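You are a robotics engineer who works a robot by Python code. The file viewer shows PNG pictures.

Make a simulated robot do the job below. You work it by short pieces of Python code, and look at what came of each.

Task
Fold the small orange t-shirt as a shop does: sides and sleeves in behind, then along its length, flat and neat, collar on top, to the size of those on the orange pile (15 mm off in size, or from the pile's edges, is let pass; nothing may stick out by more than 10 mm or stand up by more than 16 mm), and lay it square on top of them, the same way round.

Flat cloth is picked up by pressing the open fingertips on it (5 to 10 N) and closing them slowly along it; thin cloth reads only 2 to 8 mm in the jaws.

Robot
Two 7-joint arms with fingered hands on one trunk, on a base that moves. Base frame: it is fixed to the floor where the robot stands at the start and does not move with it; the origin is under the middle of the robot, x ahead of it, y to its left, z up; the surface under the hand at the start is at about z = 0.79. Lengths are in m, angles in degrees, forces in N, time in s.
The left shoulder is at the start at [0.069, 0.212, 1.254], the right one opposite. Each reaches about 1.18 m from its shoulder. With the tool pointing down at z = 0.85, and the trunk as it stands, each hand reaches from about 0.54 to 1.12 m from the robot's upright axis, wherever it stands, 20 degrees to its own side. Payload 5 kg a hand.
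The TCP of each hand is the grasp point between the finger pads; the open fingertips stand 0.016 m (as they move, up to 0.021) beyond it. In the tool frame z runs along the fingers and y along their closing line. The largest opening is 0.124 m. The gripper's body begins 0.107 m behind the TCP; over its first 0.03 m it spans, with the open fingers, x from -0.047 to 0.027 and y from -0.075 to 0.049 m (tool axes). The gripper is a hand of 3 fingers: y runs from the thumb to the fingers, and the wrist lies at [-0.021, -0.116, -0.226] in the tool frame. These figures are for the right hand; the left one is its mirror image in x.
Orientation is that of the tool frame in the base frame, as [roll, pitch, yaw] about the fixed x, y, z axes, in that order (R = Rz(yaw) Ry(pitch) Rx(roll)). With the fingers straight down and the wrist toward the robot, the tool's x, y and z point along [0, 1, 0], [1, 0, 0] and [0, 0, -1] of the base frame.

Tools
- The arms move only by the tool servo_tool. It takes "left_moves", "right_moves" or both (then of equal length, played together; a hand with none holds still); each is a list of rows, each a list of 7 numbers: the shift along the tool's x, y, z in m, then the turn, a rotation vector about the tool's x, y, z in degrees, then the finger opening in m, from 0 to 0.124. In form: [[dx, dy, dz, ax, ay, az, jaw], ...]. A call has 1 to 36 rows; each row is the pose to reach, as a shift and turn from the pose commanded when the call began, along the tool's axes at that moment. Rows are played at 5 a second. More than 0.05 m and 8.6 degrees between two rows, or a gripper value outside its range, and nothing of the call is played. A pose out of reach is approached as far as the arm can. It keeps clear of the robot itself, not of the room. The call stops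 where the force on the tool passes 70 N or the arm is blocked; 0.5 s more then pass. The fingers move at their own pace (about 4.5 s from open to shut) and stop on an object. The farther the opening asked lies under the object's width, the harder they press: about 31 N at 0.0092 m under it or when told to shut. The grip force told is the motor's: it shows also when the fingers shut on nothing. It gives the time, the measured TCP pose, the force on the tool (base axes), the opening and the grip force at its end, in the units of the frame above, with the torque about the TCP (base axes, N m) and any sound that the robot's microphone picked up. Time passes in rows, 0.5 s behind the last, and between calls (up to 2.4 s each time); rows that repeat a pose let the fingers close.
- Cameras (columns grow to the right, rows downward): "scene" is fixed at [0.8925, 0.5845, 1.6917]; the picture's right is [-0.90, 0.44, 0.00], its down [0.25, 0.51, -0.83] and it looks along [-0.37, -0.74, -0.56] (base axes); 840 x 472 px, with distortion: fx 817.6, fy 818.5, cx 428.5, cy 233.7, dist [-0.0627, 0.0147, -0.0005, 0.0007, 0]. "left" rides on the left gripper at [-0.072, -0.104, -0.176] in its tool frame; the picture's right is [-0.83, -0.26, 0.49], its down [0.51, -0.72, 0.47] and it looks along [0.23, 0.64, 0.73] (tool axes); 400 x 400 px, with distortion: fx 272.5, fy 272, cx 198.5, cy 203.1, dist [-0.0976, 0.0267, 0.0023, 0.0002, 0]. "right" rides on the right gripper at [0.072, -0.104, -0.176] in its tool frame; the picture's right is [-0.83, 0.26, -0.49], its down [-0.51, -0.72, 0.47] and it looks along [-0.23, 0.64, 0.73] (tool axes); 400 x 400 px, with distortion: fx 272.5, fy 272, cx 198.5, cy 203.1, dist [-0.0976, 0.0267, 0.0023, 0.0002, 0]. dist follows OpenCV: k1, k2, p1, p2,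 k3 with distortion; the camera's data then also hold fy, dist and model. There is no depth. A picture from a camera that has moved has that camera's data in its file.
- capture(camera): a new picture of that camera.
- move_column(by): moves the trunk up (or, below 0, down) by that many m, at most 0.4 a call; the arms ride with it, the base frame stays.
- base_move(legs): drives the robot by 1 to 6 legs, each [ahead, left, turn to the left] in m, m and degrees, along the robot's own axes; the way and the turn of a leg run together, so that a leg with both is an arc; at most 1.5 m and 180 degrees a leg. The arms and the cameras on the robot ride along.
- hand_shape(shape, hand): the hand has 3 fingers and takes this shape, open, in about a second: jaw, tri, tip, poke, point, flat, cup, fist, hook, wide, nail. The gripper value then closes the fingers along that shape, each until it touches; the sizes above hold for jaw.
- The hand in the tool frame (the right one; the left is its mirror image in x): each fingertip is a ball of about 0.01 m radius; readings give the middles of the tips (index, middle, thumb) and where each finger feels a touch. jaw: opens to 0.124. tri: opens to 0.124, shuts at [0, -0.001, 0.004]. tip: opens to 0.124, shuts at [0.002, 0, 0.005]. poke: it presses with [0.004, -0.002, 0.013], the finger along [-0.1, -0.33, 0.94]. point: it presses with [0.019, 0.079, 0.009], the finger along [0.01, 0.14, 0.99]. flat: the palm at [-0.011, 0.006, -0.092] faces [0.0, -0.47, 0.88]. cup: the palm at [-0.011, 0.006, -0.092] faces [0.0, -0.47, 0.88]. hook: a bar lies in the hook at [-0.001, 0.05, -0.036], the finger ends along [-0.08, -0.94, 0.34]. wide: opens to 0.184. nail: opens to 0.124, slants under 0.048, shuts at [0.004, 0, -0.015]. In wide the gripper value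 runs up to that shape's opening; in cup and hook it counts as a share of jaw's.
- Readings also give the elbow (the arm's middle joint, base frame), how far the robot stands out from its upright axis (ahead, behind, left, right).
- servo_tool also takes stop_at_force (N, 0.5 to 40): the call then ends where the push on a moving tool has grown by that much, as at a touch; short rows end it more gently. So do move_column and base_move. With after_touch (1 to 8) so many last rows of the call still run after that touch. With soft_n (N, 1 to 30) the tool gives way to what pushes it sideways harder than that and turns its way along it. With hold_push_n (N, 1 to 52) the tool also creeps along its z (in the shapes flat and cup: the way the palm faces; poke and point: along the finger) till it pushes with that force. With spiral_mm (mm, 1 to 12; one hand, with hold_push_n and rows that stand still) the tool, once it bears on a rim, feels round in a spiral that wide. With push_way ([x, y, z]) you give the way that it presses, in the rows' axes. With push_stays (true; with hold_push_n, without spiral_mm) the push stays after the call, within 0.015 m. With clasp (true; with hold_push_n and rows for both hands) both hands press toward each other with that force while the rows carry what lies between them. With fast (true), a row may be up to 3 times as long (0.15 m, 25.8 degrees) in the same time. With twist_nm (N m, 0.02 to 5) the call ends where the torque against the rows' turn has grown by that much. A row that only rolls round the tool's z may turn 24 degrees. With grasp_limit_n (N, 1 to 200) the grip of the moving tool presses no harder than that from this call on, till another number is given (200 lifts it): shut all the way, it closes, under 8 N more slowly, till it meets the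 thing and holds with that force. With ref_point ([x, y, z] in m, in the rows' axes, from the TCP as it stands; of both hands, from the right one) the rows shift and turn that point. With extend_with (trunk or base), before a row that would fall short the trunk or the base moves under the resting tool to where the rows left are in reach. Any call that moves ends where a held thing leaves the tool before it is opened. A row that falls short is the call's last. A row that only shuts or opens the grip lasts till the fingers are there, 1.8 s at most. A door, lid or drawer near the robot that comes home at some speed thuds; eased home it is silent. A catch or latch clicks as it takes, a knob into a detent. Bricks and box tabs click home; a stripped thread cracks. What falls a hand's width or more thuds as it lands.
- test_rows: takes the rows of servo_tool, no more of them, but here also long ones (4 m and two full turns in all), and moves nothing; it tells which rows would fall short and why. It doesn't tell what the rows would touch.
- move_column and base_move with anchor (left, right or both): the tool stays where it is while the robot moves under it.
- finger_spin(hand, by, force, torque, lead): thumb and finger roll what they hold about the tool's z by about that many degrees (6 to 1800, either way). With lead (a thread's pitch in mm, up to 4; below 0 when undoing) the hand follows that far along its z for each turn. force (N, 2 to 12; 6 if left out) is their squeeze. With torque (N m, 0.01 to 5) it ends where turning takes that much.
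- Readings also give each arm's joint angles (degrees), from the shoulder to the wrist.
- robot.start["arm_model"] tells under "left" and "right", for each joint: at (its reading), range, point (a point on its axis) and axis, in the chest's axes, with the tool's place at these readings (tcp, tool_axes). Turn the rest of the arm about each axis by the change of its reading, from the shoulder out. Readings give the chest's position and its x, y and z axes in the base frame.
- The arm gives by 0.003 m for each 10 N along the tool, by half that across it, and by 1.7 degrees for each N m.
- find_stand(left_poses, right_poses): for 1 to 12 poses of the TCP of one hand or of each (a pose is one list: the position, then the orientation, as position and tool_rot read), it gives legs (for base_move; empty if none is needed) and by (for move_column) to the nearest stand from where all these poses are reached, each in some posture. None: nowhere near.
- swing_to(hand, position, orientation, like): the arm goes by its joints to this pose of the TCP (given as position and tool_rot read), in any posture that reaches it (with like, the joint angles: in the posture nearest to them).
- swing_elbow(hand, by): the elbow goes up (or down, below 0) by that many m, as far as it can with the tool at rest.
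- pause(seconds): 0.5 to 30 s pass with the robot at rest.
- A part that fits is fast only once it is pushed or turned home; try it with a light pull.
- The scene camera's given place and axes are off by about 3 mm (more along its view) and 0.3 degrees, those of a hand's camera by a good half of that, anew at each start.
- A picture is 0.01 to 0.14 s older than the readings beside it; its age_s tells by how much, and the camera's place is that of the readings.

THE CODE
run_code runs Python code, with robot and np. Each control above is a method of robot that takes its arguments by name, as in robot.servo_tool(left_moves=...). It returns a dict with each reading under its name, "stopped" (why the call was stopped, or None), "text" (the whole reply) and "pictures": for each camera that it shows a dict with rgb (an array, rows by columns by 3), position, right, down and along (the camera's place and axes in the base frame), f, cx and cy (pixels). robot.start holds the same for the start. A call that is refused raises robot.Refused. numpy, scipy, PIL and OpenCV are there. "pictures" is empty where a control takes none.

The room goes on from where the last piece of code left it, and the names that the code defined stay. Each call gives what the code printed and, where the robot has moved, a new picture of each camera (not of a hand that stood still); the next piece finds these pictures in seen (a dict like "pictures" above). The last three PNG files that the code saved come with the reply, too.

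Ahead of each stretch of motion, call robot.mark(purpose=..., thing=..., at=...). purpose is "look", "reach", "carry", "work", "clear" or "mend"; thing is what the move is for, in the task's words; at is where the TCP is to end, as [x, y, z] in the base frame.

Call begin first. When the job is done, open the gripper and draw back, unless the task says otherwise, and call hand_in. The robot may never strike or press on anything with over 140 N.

Request:
begin()

```text
The code runs in /workdir/runs/start0.
clock: 0.0
left_position: [0.7564, -0.0268, 1.0755]
left_tool_rot: [179.8, 0.1, 89.8]
left_force: [0.0, 0.0, 0.0]
left_ft_torque: [0.0, 0.0, 0.0]
left_opening: 0.1238
left_gripper_force: 0.0
left_shape: jaw
left_fingertips: [[-0.0086, 0.0714, 0.0031], [0.0159, 0.0723, 0.005], [0.0002, -0.0719, 0.0022]]
left_joint angles: [101.9, 26.1, -67.0, 105.9, 45.7, -96.9, 67.2]
left_elbow: [0.5029, 0.3919, 1.159]
right_position: [0.4571, -0.704, 1.0703]
right_tool_rot: [180.0, 0.2, 89.4]
right_force: [0.0, 0.0, 0.0]
right_ft_torque: [0.0, 0.0, 0.0]
right_opening: 0.1238
right_gripper_force: 0.0
right_shape: jaw
right_fingertips: [[0.0092, 0.0706, 0.0036], [-0.0148, 0.0719, 0.0048], [0.0001, -0.072, 0.0017]]
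right_joint angles: [3.6, 57.4, 59.3, 111.0, 73.1, -91.7, -7.2]
right_elbow: [-0.0031, -0.6311, 1.0322]
trunk travel left (down, up): [-0.447, 0.116]
robot x, y, heading: [0.0016, 0.0003, -0.1]
stands out: [0.85, 0.26, 0.48, 0.78]
chest position: [0.0505, -0.0001, 1.2624]
chest axes: [[0.8992, 0.0001, -0.4376], [-0.0001, 1.0, 0.0], [0.4376, 0.0, 0.8992]]
at 0 s; pictures: scene, right, left
```

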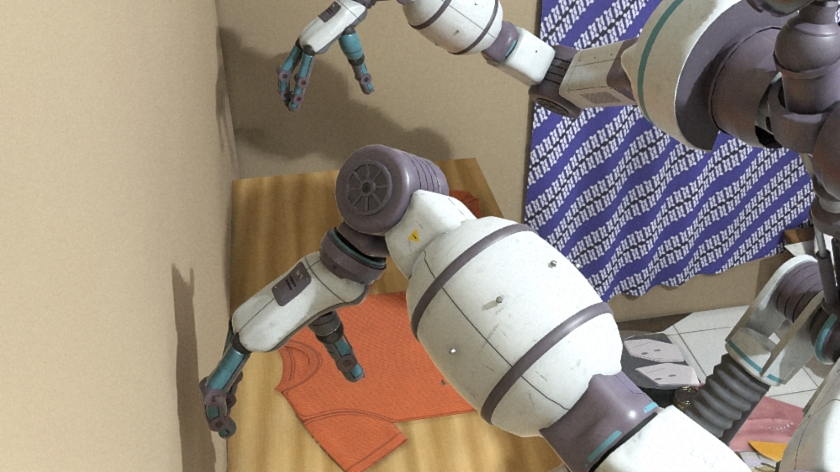

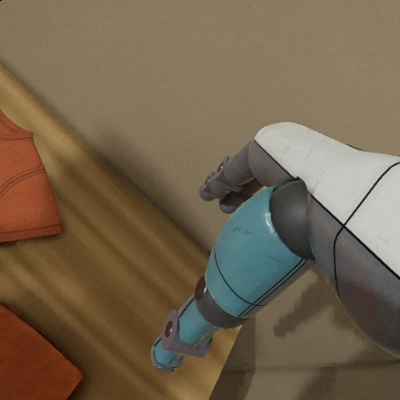

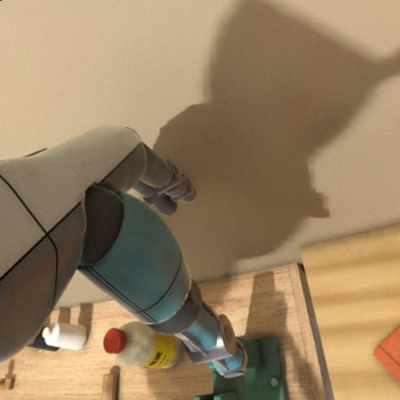

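```python
import numpy as np, cv2, os
from PIL import Image
print(os.getcwd())
s=robot.start
for k,v in s.items():
    if k not in('pictures','text'): print(k, v)
for c,p in s['pictures'].items():
    print(c,{k:v for k,v in p.items() if k!='rgb'})
def save(p,name,scale=2,crop=None):
    im=p['rgb'] if isinstance(p,dict) else p
    if crop: im=im[crop[1]:crop[3],crop[0]:crop[2]]
    im=cv2.resize(im,None,fx=scale,fy=scale,interpolation=cv2.INTER_CUBIC)
    Image.fromarray(im).save(name)
save(s['pictures']['scene'],'scene0.png',2)
```

```text
/workdir/runs/start0
stopped None
clock 0.0
left_position [0.7564, -0.0268, 1.0755]
left_tool_rot [179.8, 0.1, 89.8]
left_force [0.0, 0.0, 0.0]
left_ft_torque [0.0, 0.0, 0.0]
left_opening 0.1238
left_gripper_force 0.0
left_shape jaw
left_fingertips [[-0.0086, 0.0714, 0.0031], [0.0159, 0.0723, 0.005], [0.0002, -0.0719, 0.0022]]
left_joint angles [101.9, 26.1, -67.0, 105.9, 45.7, -96.9, 67.2]
left_elbow [0.5029, 0.3919, 1.159]
right_position [0.4571, -0.704, 1.0703]
right_tool_rot [180.0, 0.2, 89.4]
right_force [0.0, 0.0, 0.0]
right_ft_torque [0.0, 0.0, 0.0]
right_opening 0.1238
right_gripper_force 0.0
right_shape jaw
right_fingertips [[0.0092, 0.0706, 0.0036], [-0.0148, 0.0719, 0.0048], [0.0001, -0.072, 0.0017]]
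right_joint angles [3.6, 57.4, 59.3, 111.0, 73.1, -91.7, -7.2]
right_elbow [-0.0031, -0.6311, 1.0322]
trunk travel left (down, up) [-0.447, 0.116]
robot x, y, heading [0.0016, 0.0003, -0.1]
stands out [0.85, 0.26, 0.48, 0.78]
chest position [0.0505, -0.0001, 1.2624]
chest axes [[0.8992, 0.0001, -0.4376], [-0.0001, 1.0, 0.0], [0.4376, 0.0, 0.8992]]
arm_model {'left': {'at': [101.88, 26.09, -66.97, 105.87, 45.74, -96.89, 67.22], 'range': [[-66.0, 170.0], [-23.0, 147.0], [-147.0, 147.0], [2.0, 144.0], [-164.0, 164.0], [-115.0, 115.0], [-172.0, 172.0]], 'point': [[0.02, 0.1279, 0.0], [0.02, 0.2117, 0.0], [0.1461, 0.2748, 0.0265], [0.4517, 0.3925, 0.1052], [0.4941, 0.2702, 0.1724], [0.5131, -0.0047, 0.2919], [0.5622, -0.0049, 0.267]], 'axis': [[0.0, -1.0, 0.0], [-0.206, 0.0, 0.9786], [-0.8788, -0.4398, -0.185], [0.3579, -0.3513, -0.8651], [-0.0631, 0.9153, -0.3978], [-0.4174, -0.3863, -0.8226], [-0.8924, 0.0035, 0.4512]], 'slides': [False, False, False, False, False, False, False], 'tcp': [0.7164, -0.0269, 0.1406], 'tool_axes': [[0.0036, 1.0, -0.0006], [0.8974, -0.003, 0.4412], [0.4412, -0.0022, -0.8974]]}, 'right': {'at': [3.56, 57.36, 59.25, 110.96, 73.13, -91.73, -7.24], 'range': [[-66.0, 170.0], [-23.0, 147.0], [-147.0, 147.0], [2.0, 144.0], [-164.0, 164.0], [-115.0, 115.0], [-172.0, 172.0]], 'point': [[0.02, -0.128, 0.0], [0.02, -0.2117, 0.0], [0.0248, -0.3326, -0.0773], [0.0527, -0.6312, -0.2305], [0.1195, -0.684, -0.1121], [0.2464, -0.7236, 0.1571], [0.2954, -0.724, 0.1321]], 'axis': [[0.0, -1.0, 0.0], [-0.9981, 0.0, -0.0621], [0.0335, -0.842, -0.5384], [-0.8845, -0.2758, 0.3763], [0.4226, -0.1317, 0.8967], [-0.0675, -0.9912, -0.1137], [0.8906, -0.0085, -0.4546]], 'slides': [False, False, False, False, False, False, False], 'tcp': [0.4495, -0.7041, 0.0051], 'tool_axes':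 [[0.0103, 0.9999, 0.0016], [0.8991, -0.01, 0.4377], [0.4377, -0.0031, -0.8991]]}}
scene {'position': array([0.8925, 0.5845, 1.6917]), 'right': array([-0.8962,  0.4437,  0.    ]), 'down': array([ 0.2503,  0.5055, -0.8257]), 'along': array([-0.3664, -0.74  , -0.564 ]), 'f': 817.6, 'cx': 428.5, 'cy': 233.7, 'fy': 818.5, 'dist': array([-0.0627,  0.0147, -0.0005,  0.0007,  0.    ]), 'model': 'radial', 'age_s': 0.099}
right {'position': array([ 0.3529, -0.6299,  1.2467]), 'right': array([ 0.254 , -0.8306,  0.4955]), 'down': array([-0.7261, -0.5022, -0.4696]), 'along': array([ 0.639 , -0.2406, -0.7306]), 'f': 272.5, 'cx': 198.5, 'cy': 203.1, 'fy': 272.0, 'dist': array([-0.0976,  0.0267,  0.0023,  0.0002,  0.    ]), 'model': 'radial', 'age_s': 0.027}
left {'position': array([ 0.65  , -0.0994,  1.2512]), 'right': array([-0.2617, -0.8309, -0.4909]), 'down': array([-0.7184,  0.5074, -0.4759]), 'along': array([ 0.6445,  0.2282, -0.7298]), 'f': 272.5, 'cx': 198.5, 'cy': 203.1, 'fy': 272.0, 'dist': array([-0.0976,  0.0267,  0.0023,  0.0002,  0.    ]), 'model': 'radial', 'age_s': 0.03}
at 0 s; pictures: scene0.png
```

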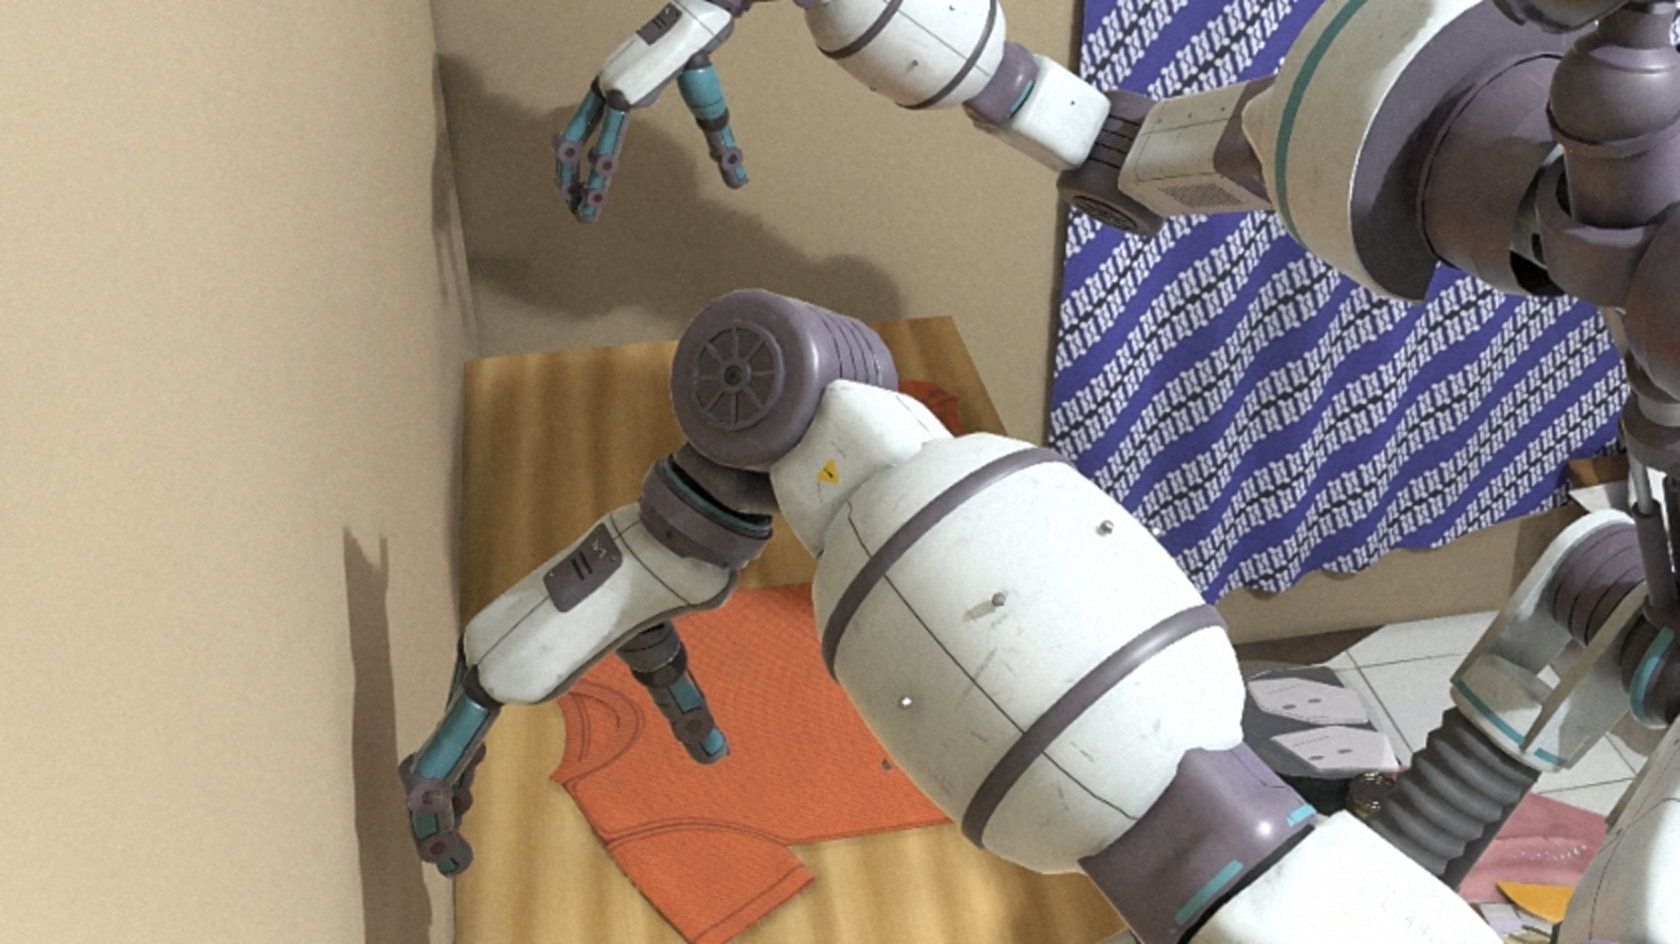

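```python
from scipy.spatial.transform import Rotation as Rot
def camR(p): return np.array([p['right'],p['down'],p['along']],float)
def Kmat(p): return np.array([[p['f'],0,p['cx']],[0,p['fy'],p['cy']],[0,0,1.]])
def proj(p,X):
    X=np.asarray(X,float).reshape(-1,3)
    c=(X-np.array(p['position']))@camR(p).T
    x=c[:,0]/c[:,2]; y=c[:,1]/c[:,2]
    k1,k2,p1,p2,k3=p['dist']; r2=x*x+y*y
    d=1+k1*r2+k2*r2*r2+k3*r2**3
    xd=x*d+2*p1*x*y+p2*(r2+2*x*x); yd=y*d+p1*(r2+2*y*y)+2*p2*x*y
    uv=np.stack([p['f']*xd+p['cx'],p['fy']*yd+p['cy']],1)
    uv[(c[:,2]<=0.01)|(r2>2.0)]=-1e4
    return uv
def ray(p,uv):
    uv=np.asarray(uv,float).reshape(-1,1,2)
    n=cv2.undistortPoints(uv,Kmat(p),np.array(p['dist'],float)).reshape(-1,2)
    d=np.c_[n,np.ones(len(n))]@camR(p)
    return d/np.linalg.norm(d,axis=1,keepdims=True)
def onz(p,uv,z=0.79):
    d=ray(p,uv); o=np.array(p['position'])
    return o+d*((z-o[2])/d[:,2])[:,None]
def topview(p,z=0.79,xr=(0.25,1.0),yr=(-0.9,0.35),res=0.001,grid=0.05,gain=1.0):
    # picture: up = +x, left = +y
    xs=np.arange(xr[1],xr[0],-res); ys=np.arange(yr[1],yr[0],-res)
    Y,X=np.meshgrid(ys,xs)
    uv=proj(p,np.stack([X.ravel(),Y.ravel(),np.full(X.size,z)],1)).astype(np.float32)
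    im=cv2.remap(p['rgb'],uv[:,0].reshape(X.shape),uv[:,1].reshape(X.shape),cv2.INTER_CUBIC)
    im=np.clip(im.astype(float)*gain,0,255).astype(np.uint8)
    if grid:
        ov=im.copy()
        for x in np.arange(np.ceil(xr[0]/grid)*grid,xr[1],grid):
            r=int(round((xr[1]-x)/res)); cv2.line(ov,(0,r),(im.shape[1],r),(0,255,255),1)
            cv2.putText(im,'%.2f'%x,(2,r-2),0,0.4,(255,255,255),1); cv2.putText(ov,'%.2f'%x,(2,r-2),0,0.4,(255,255,255),1)
        for y in np.arange(np.ceil(yr[0]/grid)*grid,yr[1],grid):
            c=int(round((yr[1]-y)/res)); cv2.line(ov,(c,0),(c,im.shape[0]),(0,255,255),1)
            cv2.putText(im,'%.2f'%y,(c+2,12),0,0.4,(255,255,255),1); cv2.putText(ov,'%.2f'%y,(c+2,12),0,0.4,(255,255,255),1)
        im=cv2.addWeighted(im,0.75,ov,0.25,0)
    return im
P0=s['pictures']
for c in P0: Image.fromarray(topview(P0[c],xr=(0.2,1.1),yr=(-1.0,0.5),gain=1.0 if c!='right' else 1.6)).save('top_%s.png'%c)
```

```text
at 0 s; pictures: top_scene.png, top_right.png, top_left.png
```

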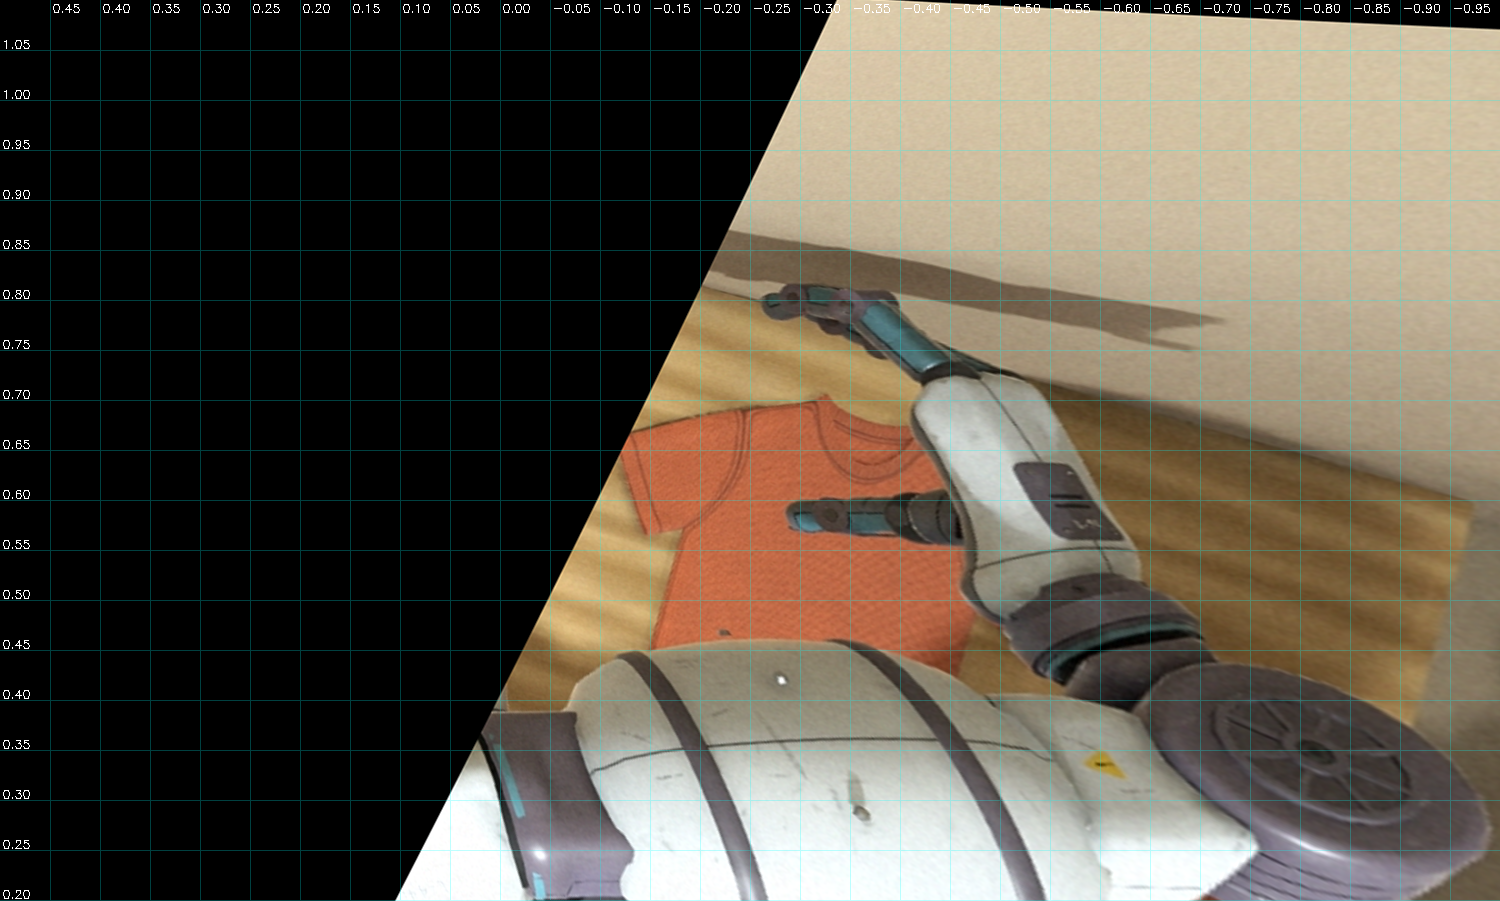

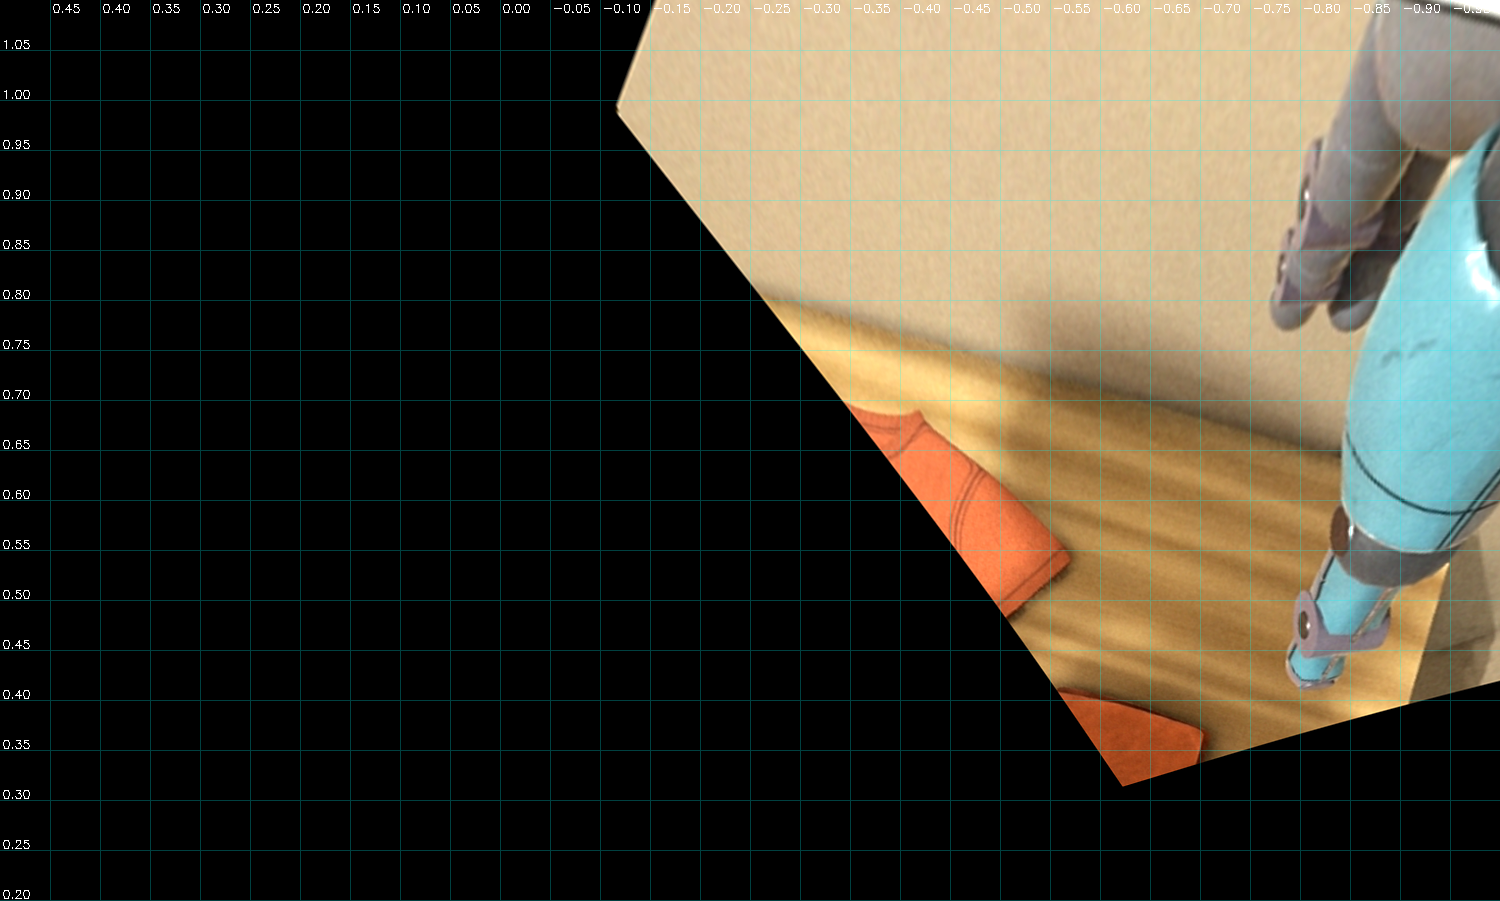

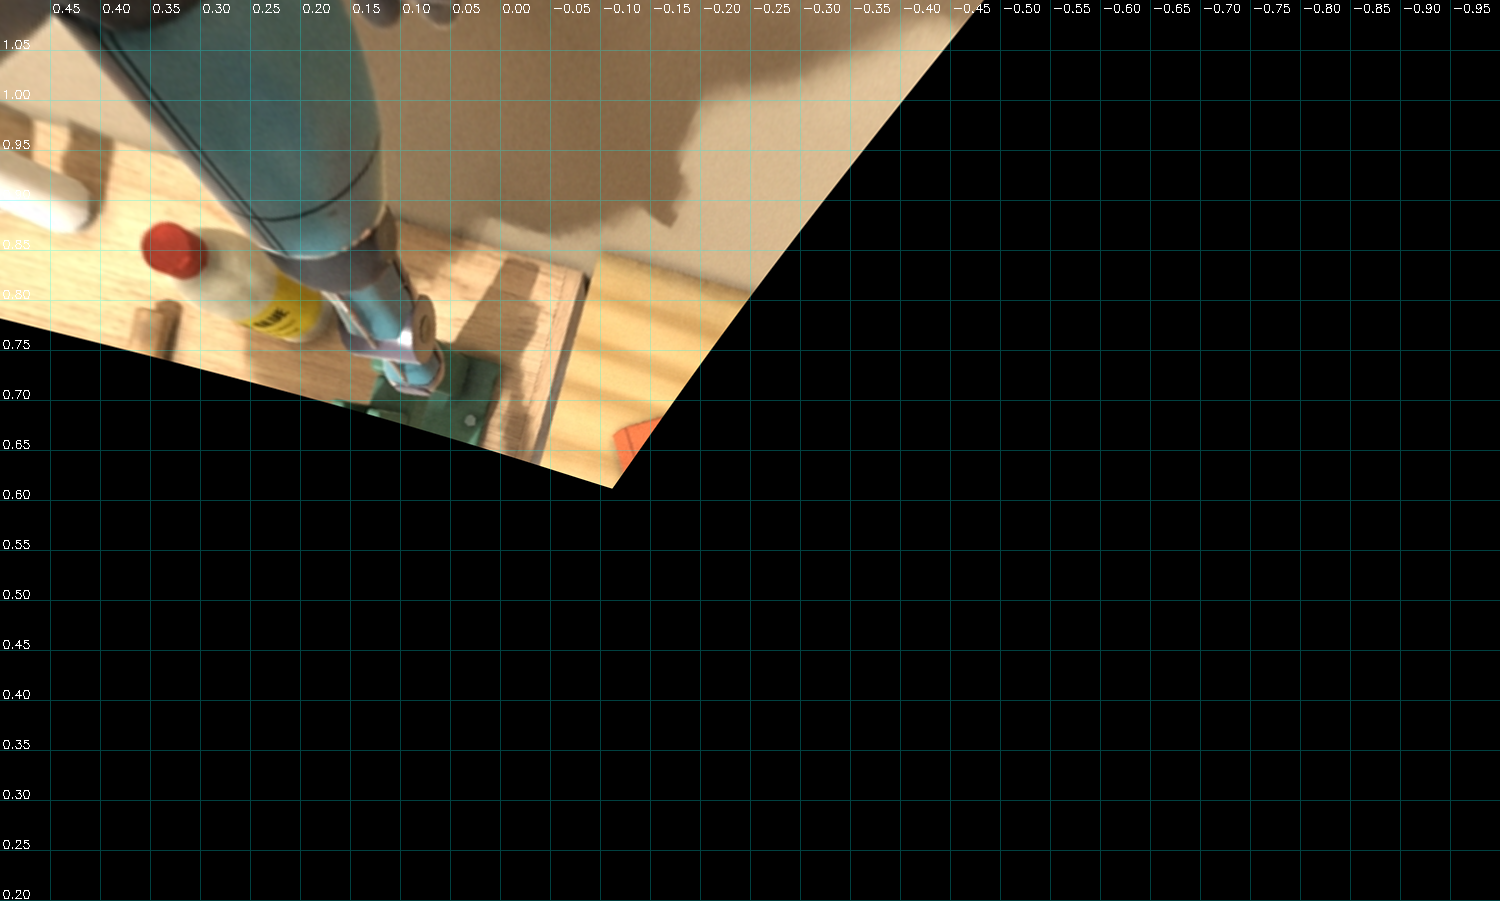

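```python
Image.fromarray(topview(P0['scene'],z=0.0,xr=(-1.2,0.6),yr=(-1.8,0.3),res=0.002,grid=0.1)).save('floor.png')
save(P0['scene'],'c1.png',4,(560,220,840,472))
save(P0['scene'],'c2.png',5,(250,290,500,472))
print(onz(P0['scene'],[[232,181],[476,158],[228,470],[505,216],[560,465]]))
```

```text
[[ 0.59893023 -0.96900573  0.79      ]
 [ 0.07576597 -0.82277762  0.79      ]
 [ 0.81243796 -0.20268201  0.79      ]
 [ 0.1401242  -0.58675369  0.79      ]
 [ 0.39565708 -0.00732018  0.79      ]]
at 0 s; pictures: floor.png, c1.png, c2.png
```

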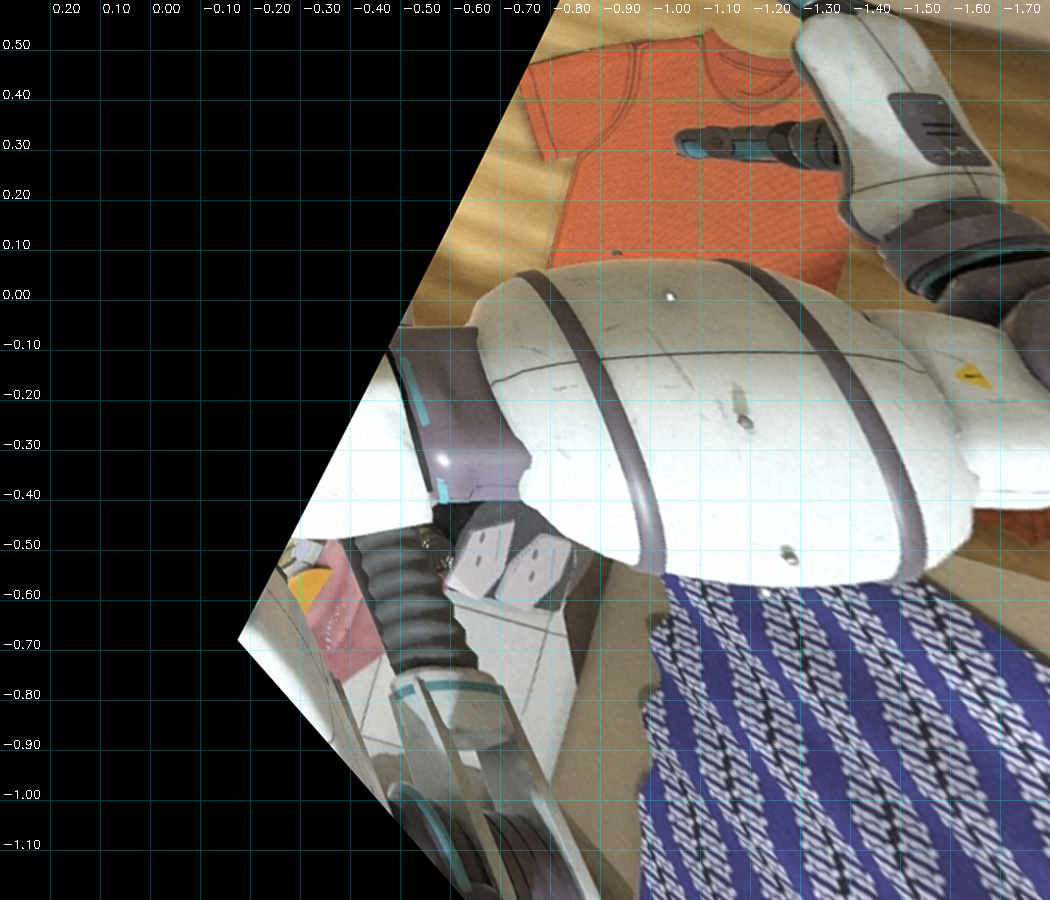

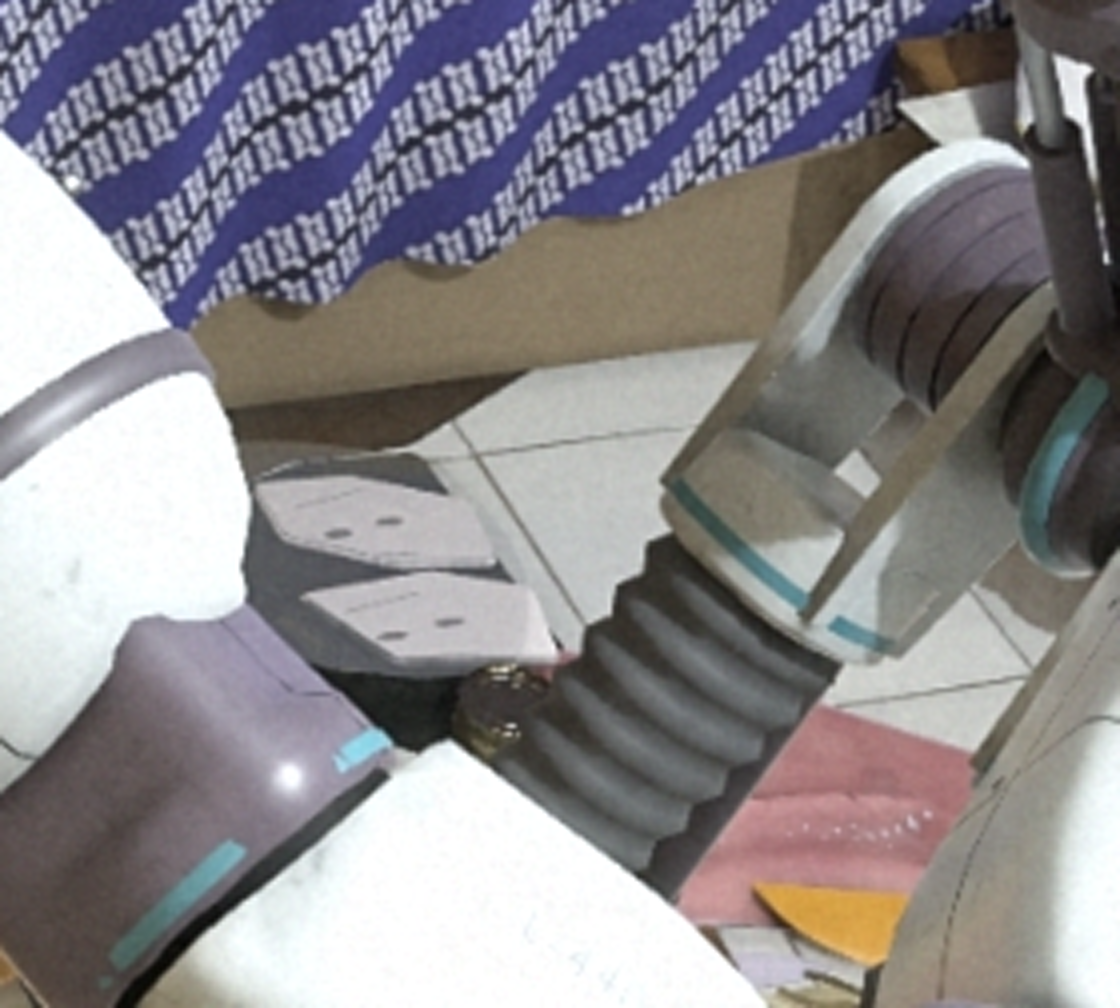

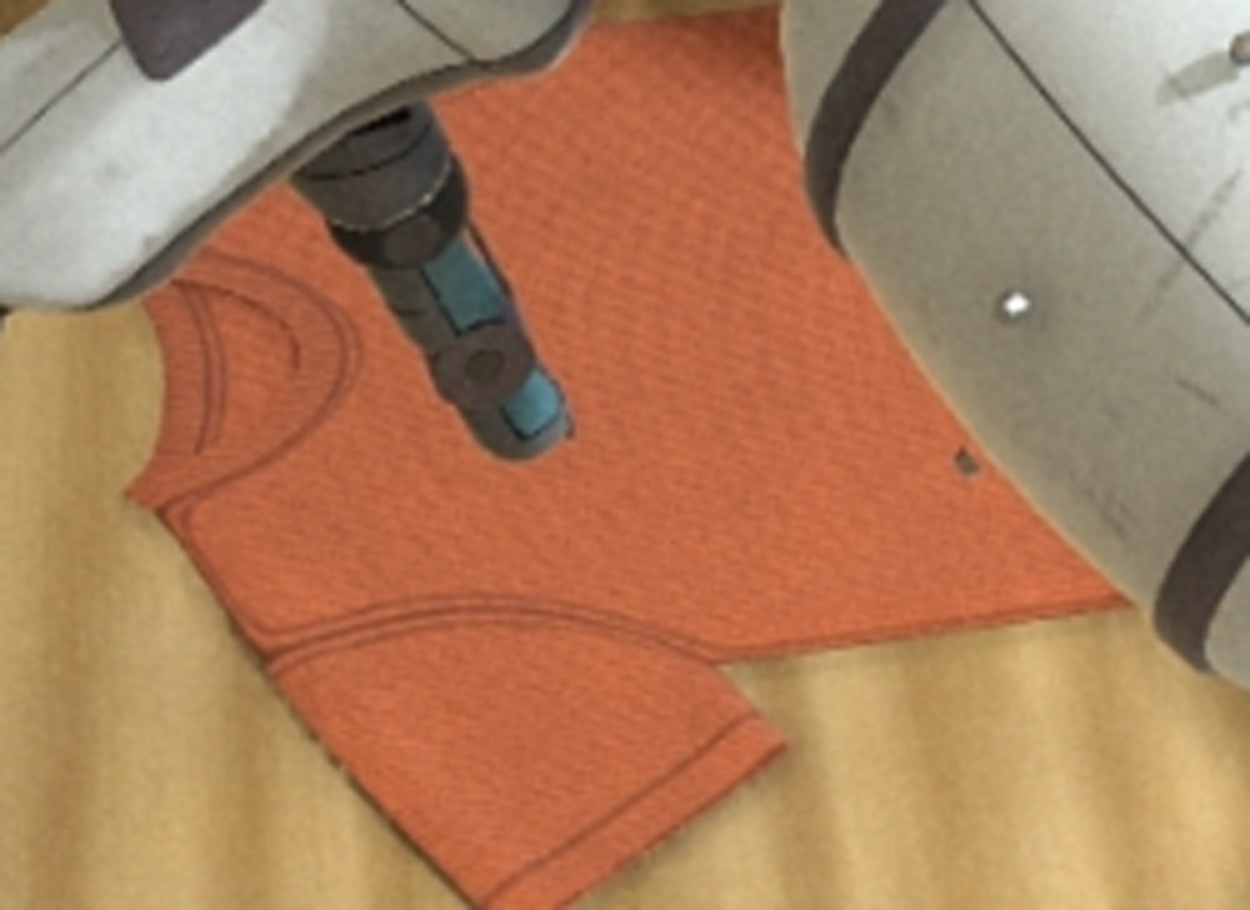

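```python
from scipy.spatial.transform import Slerp
from scipy.interpolate import PchipInterpolator, CubicSpline
ST={'r':robot.start}
def Rof(rpy): return Rot.from_euler('xyz',rpy,degrees=True)
def pose(h):
    r=ST['r']; return np.array(r[h+'_position'],float),Rof(r[h+'_tool_rot'])
def rows_from(h,Ps,Rs,Js,p0=None,R0=None):
    if p0 is None: p0,R0=pose(h)
    out=[]
    for p,R,j in zip(Ps,Rs,Js):
        out.append([*R0.inv().apply(np.array(p)-p0).round(5).tolist(),*np.degrees((R0.inv()*R).as_rotvec()).round(3).tolist(),float(round(j,4))])
    return out
def ease(n):
    t=np.arange(1,n+1)/n
    return 0.5*t+0.5*(3*t*t-2*t**3)
def brief(r):
    for k in ['stopped','clock']: print(k,r.get(k))
    for h in ['left','right']:
        print(h,r.get(h+'_position'),r.get(h+'_tool_rot'),'F',r.get(h+'_force'),'open',r.get(h+'_opening'),'gf',r.get(h+'_gripper_force'),'q',r.get(h+'_joint angles'),'el',r.get(h+'_elbow'))
def servo(**k):
    r=robot.servo_tool(**k); ST['r']={**ST['r'],**r}; return r
p0,R0=pose('left')
tgt=np.array([0.52,0.30,1.12])
n=12; e=ease(n)
rowsL=rows_from('left',[p0+(tgt-p0)*t for t in e],[R0]*n,[0.124]*n)
print(robot.test_rows(left_moves=rowsL)['text'])
```

```text
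every row is in reach
left fingertips at the last pose, as now bent (base frame): [[0.591, 0.291, 1.116], [0.592, 0.316, 1.115], [0.448, 0.3, 1.117]]
at 0 s; pictures: scene
```

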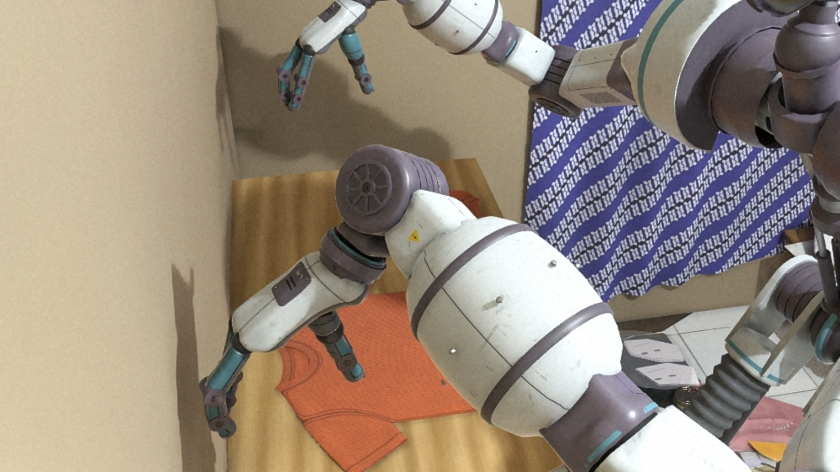

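```python
tgt=np.array([0.52,0.25,1.11])
n=11; e=ease(n)
rowsL=rows_from('left',[p0+(tgt-p0)*t for t in e],[R0]*n,[0.124]*n)
robot.mark(purpose='look',thing='small orange t-shirt and orange pile',at=tgt.tolist())
r=servo(left_moves=rowsL); brief(r)
def capavg(cam,n=4):
    ps=[robot.capture(camera=cam)['pictures'][cam] for _ in range(n)]
    p=dict(ps[-1]); p['rgb']=np.mean([q['rgb'].astype(float) for q in ps],0).round().astype(np.uint8); return p
S1=capavg('scene')
save(S1,'s1.png',3,(200,130,620,472))
Image.fromarray(topview(S1,xr=(0.0,0.9),yr=(-1.05,0.1),res=0.0008)).save('t1.png')
```

```text
stopped None
clock 2.7
left [0.527, 0.2426, 1.1088] [179.7, 0.1, 89.8] F [0.1, 0.0, 0.3] open 0.1238 gf 0.1 q [92.9, 71.1, -50.4, 144.0, 65.0, -92.1, 65.9] el [0.2439, 0.6548, 1.2039]
right [0.4574, -0.7043, 1.0701] [180.0, 0.2, 89.4] F [0.1, 0.2, 0.1] open 0.1238 gf 0.0 q [3.6, 57.3, 59.3, 111.0, 73.1, -91.7, -7.2] el [-0.0031, -0.6311, 1.0322]
at 3 s; pictures: scene, left, s1.png, t1.png
```

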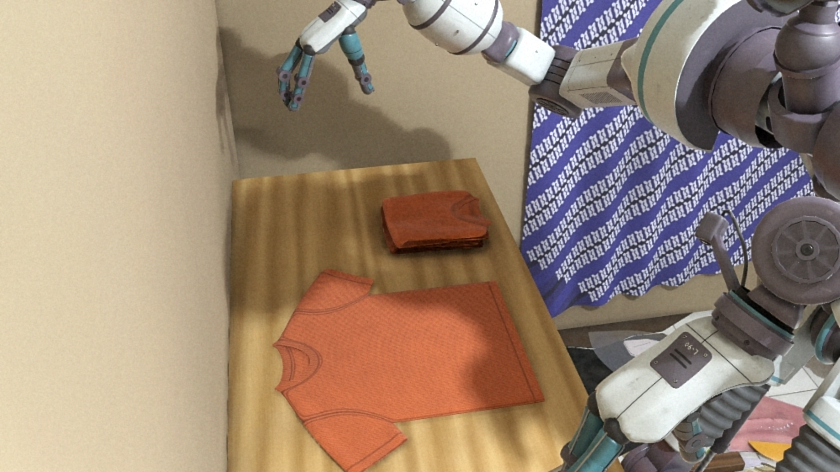

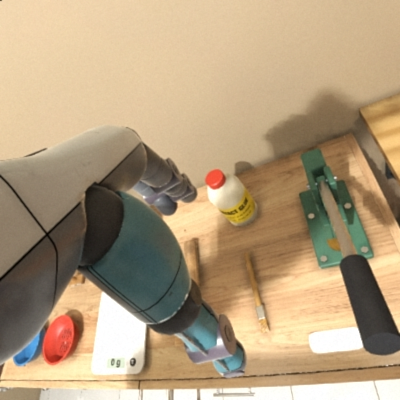

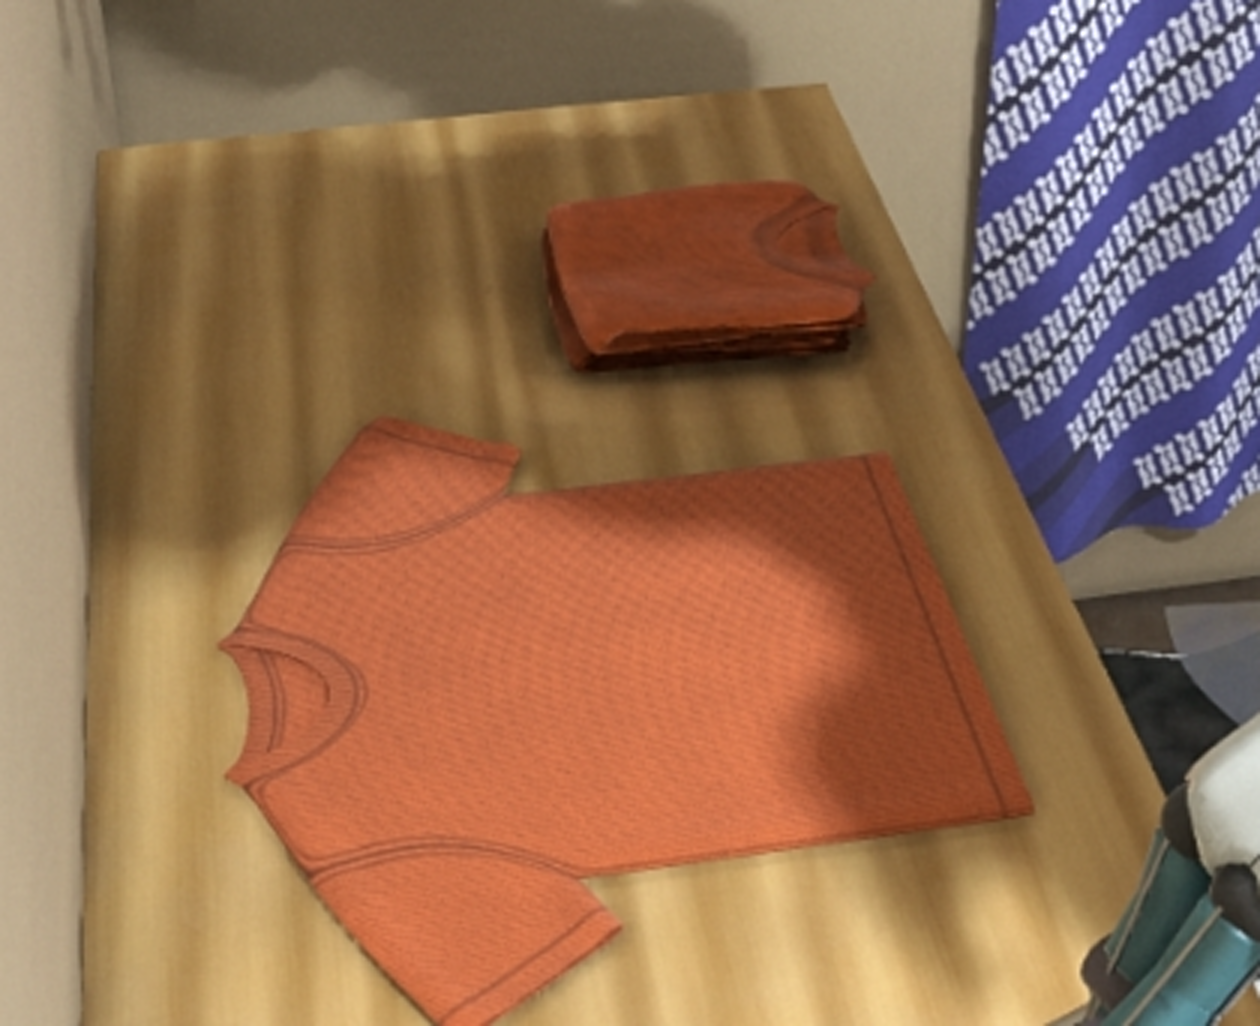

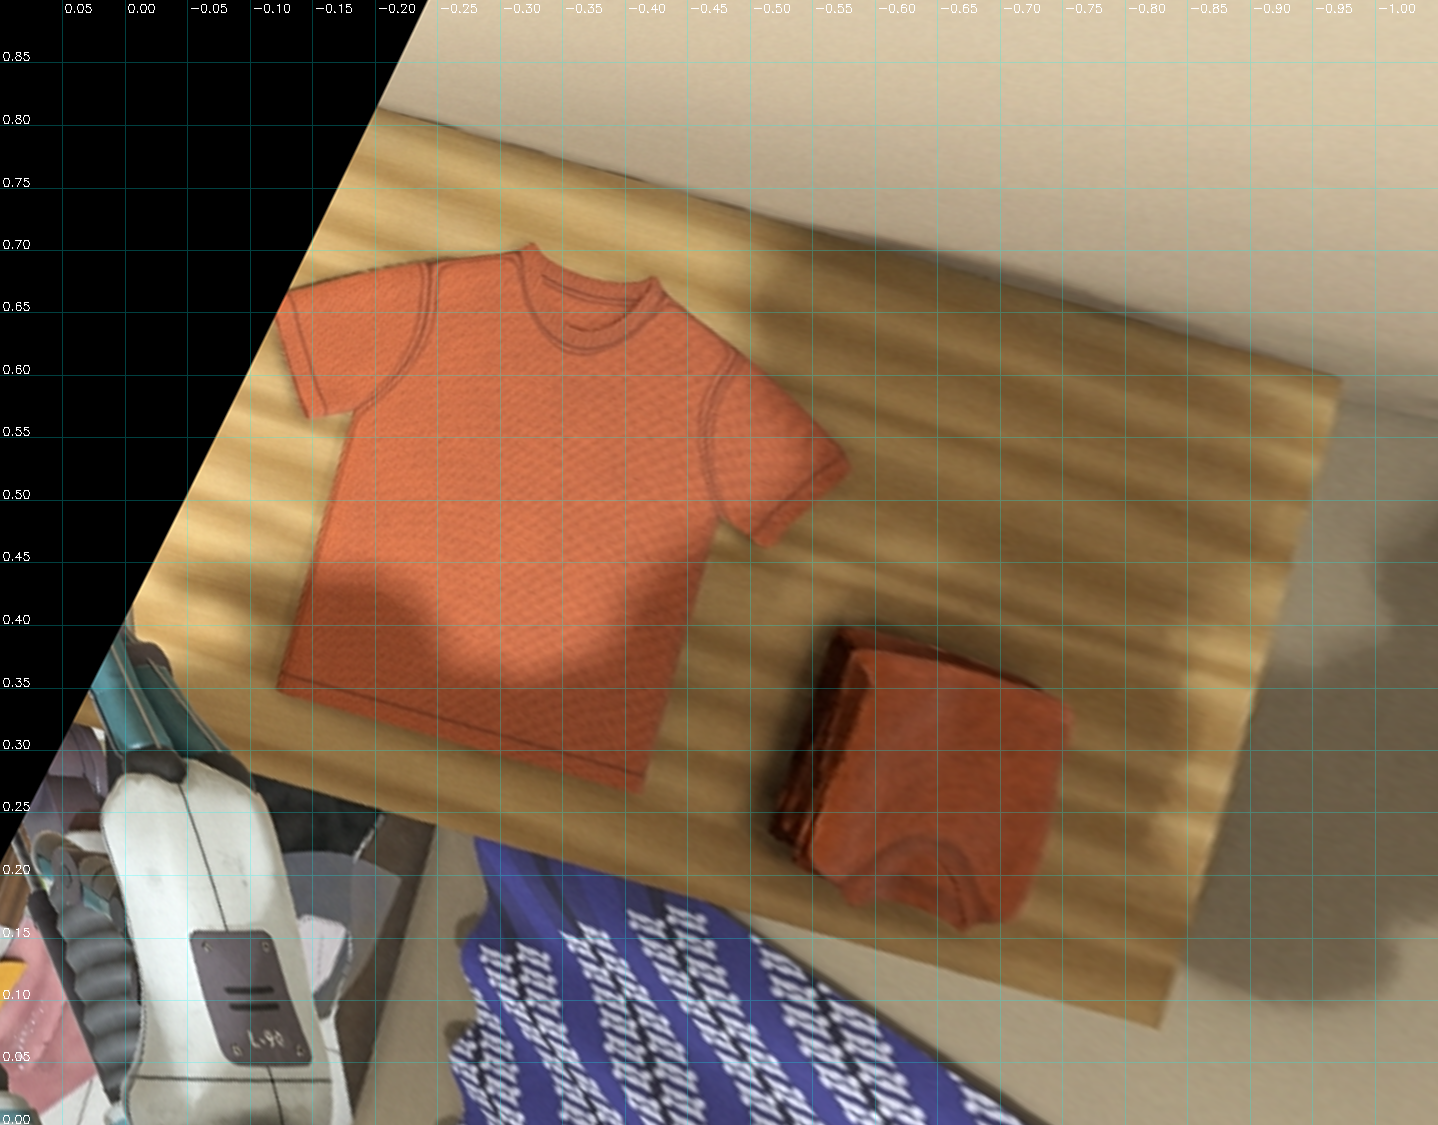

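```python
import time
L1=capavg('left'); R1=capavg('right')
save(L1,'l1.png',4,(200,80,400,400))
save(P0['left'],'l0.png',4,(150,220,400,400))
a=onz(S1,[[232,181],[228,470]]); d=a[1]-a[0]; print(np.degrees(np.arctan2(d[1],d[0]))-90)
TH=np.radians(-15.6)
U=np.array([np.cos(TH),np.sin(TH),0]); V=np.array([-np.sin(TH),np.cos(TH),0]); Z=np.array([0,0,1.])
M=np.array([U,V,Z])
def toT(X): return np.asarray(X,float)@M.T
def toB(X): return np.asarray(X,float)@M
def tv(p,z=0.79,ur=(0.25,0.88),vr=(-0.8,0.15),res=0.0007,grid=0.05,gain=1.0,alpha=0.25):
    us=np.arange(ur[1],ur[0],-res); vs=np.arange(vr[1],vr[0],-res)
    Vv,Uu=np.meshgrid(vs,us)
    uv=proj(p,toB(np.stack([Uu.ravel(),Vv.ravel(),np.full(Uu.size,z)],1))).astype(np.float32)
    im=cv2.remap(p['rgb'],uv[:,0].reshape(Uu.shape),uv[:,1].reshape(Uu.shape),cv2.INTER_CUBIC)
    im=np.clip(im.astype(float)*gain,0,255).astype(np.uint8)
    if grid:
        ov=im.copy()
        for x in np.arange(np.ceil(ur[0]/grid)*grid,ur[1],grid):
            r=int(round((ur[1]-x)/res)); cv2.line(ov,(0,r),(im.shape[1],r),(0,255,255),1)
        for y in np.arange(np.ceil(vr[0]/grid)*grid,vr[1],grid):
            c=int(round((vr[1]-y)/res)); cv2.line(ov,(c,0),(c,im.shape[0]),(0,255,255),1)
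        im=cv2.addWeighted(im,1-alpha,ov,alpha,0)
        for x in np.arange(np.ceil(ur[0]/grid)*grid,ur[1],grid):
            r=int(round((ur[1]-x)/res)); cv2.putText(im,'%.2f'%x,(2,r-2),0,0.45,(255,255,255),1)
        for y in np.arange(np.ceil(vr[0]/grid)*grid,vr[1],grid):
            c=int(round((vr[1]-y)/res)); cv2.putText(im,'%.2f'%y,(c+2,12),0,0.45,(255,255,255),1)
    return im
def sv(im,n): Image.fromarray(im).save(n)
sv(tv(S1,z=0.792),'t1.png')
print(toT(L1['position']),toT(P0['left']['position']))
```

```text
-15.568526107389545
[0.35902018 0.27705359 1.2842    ] [0.6527863  0.07905952 1.2512    ]
at 3 s; pictures: l1.png, l0.png, t1.png
```

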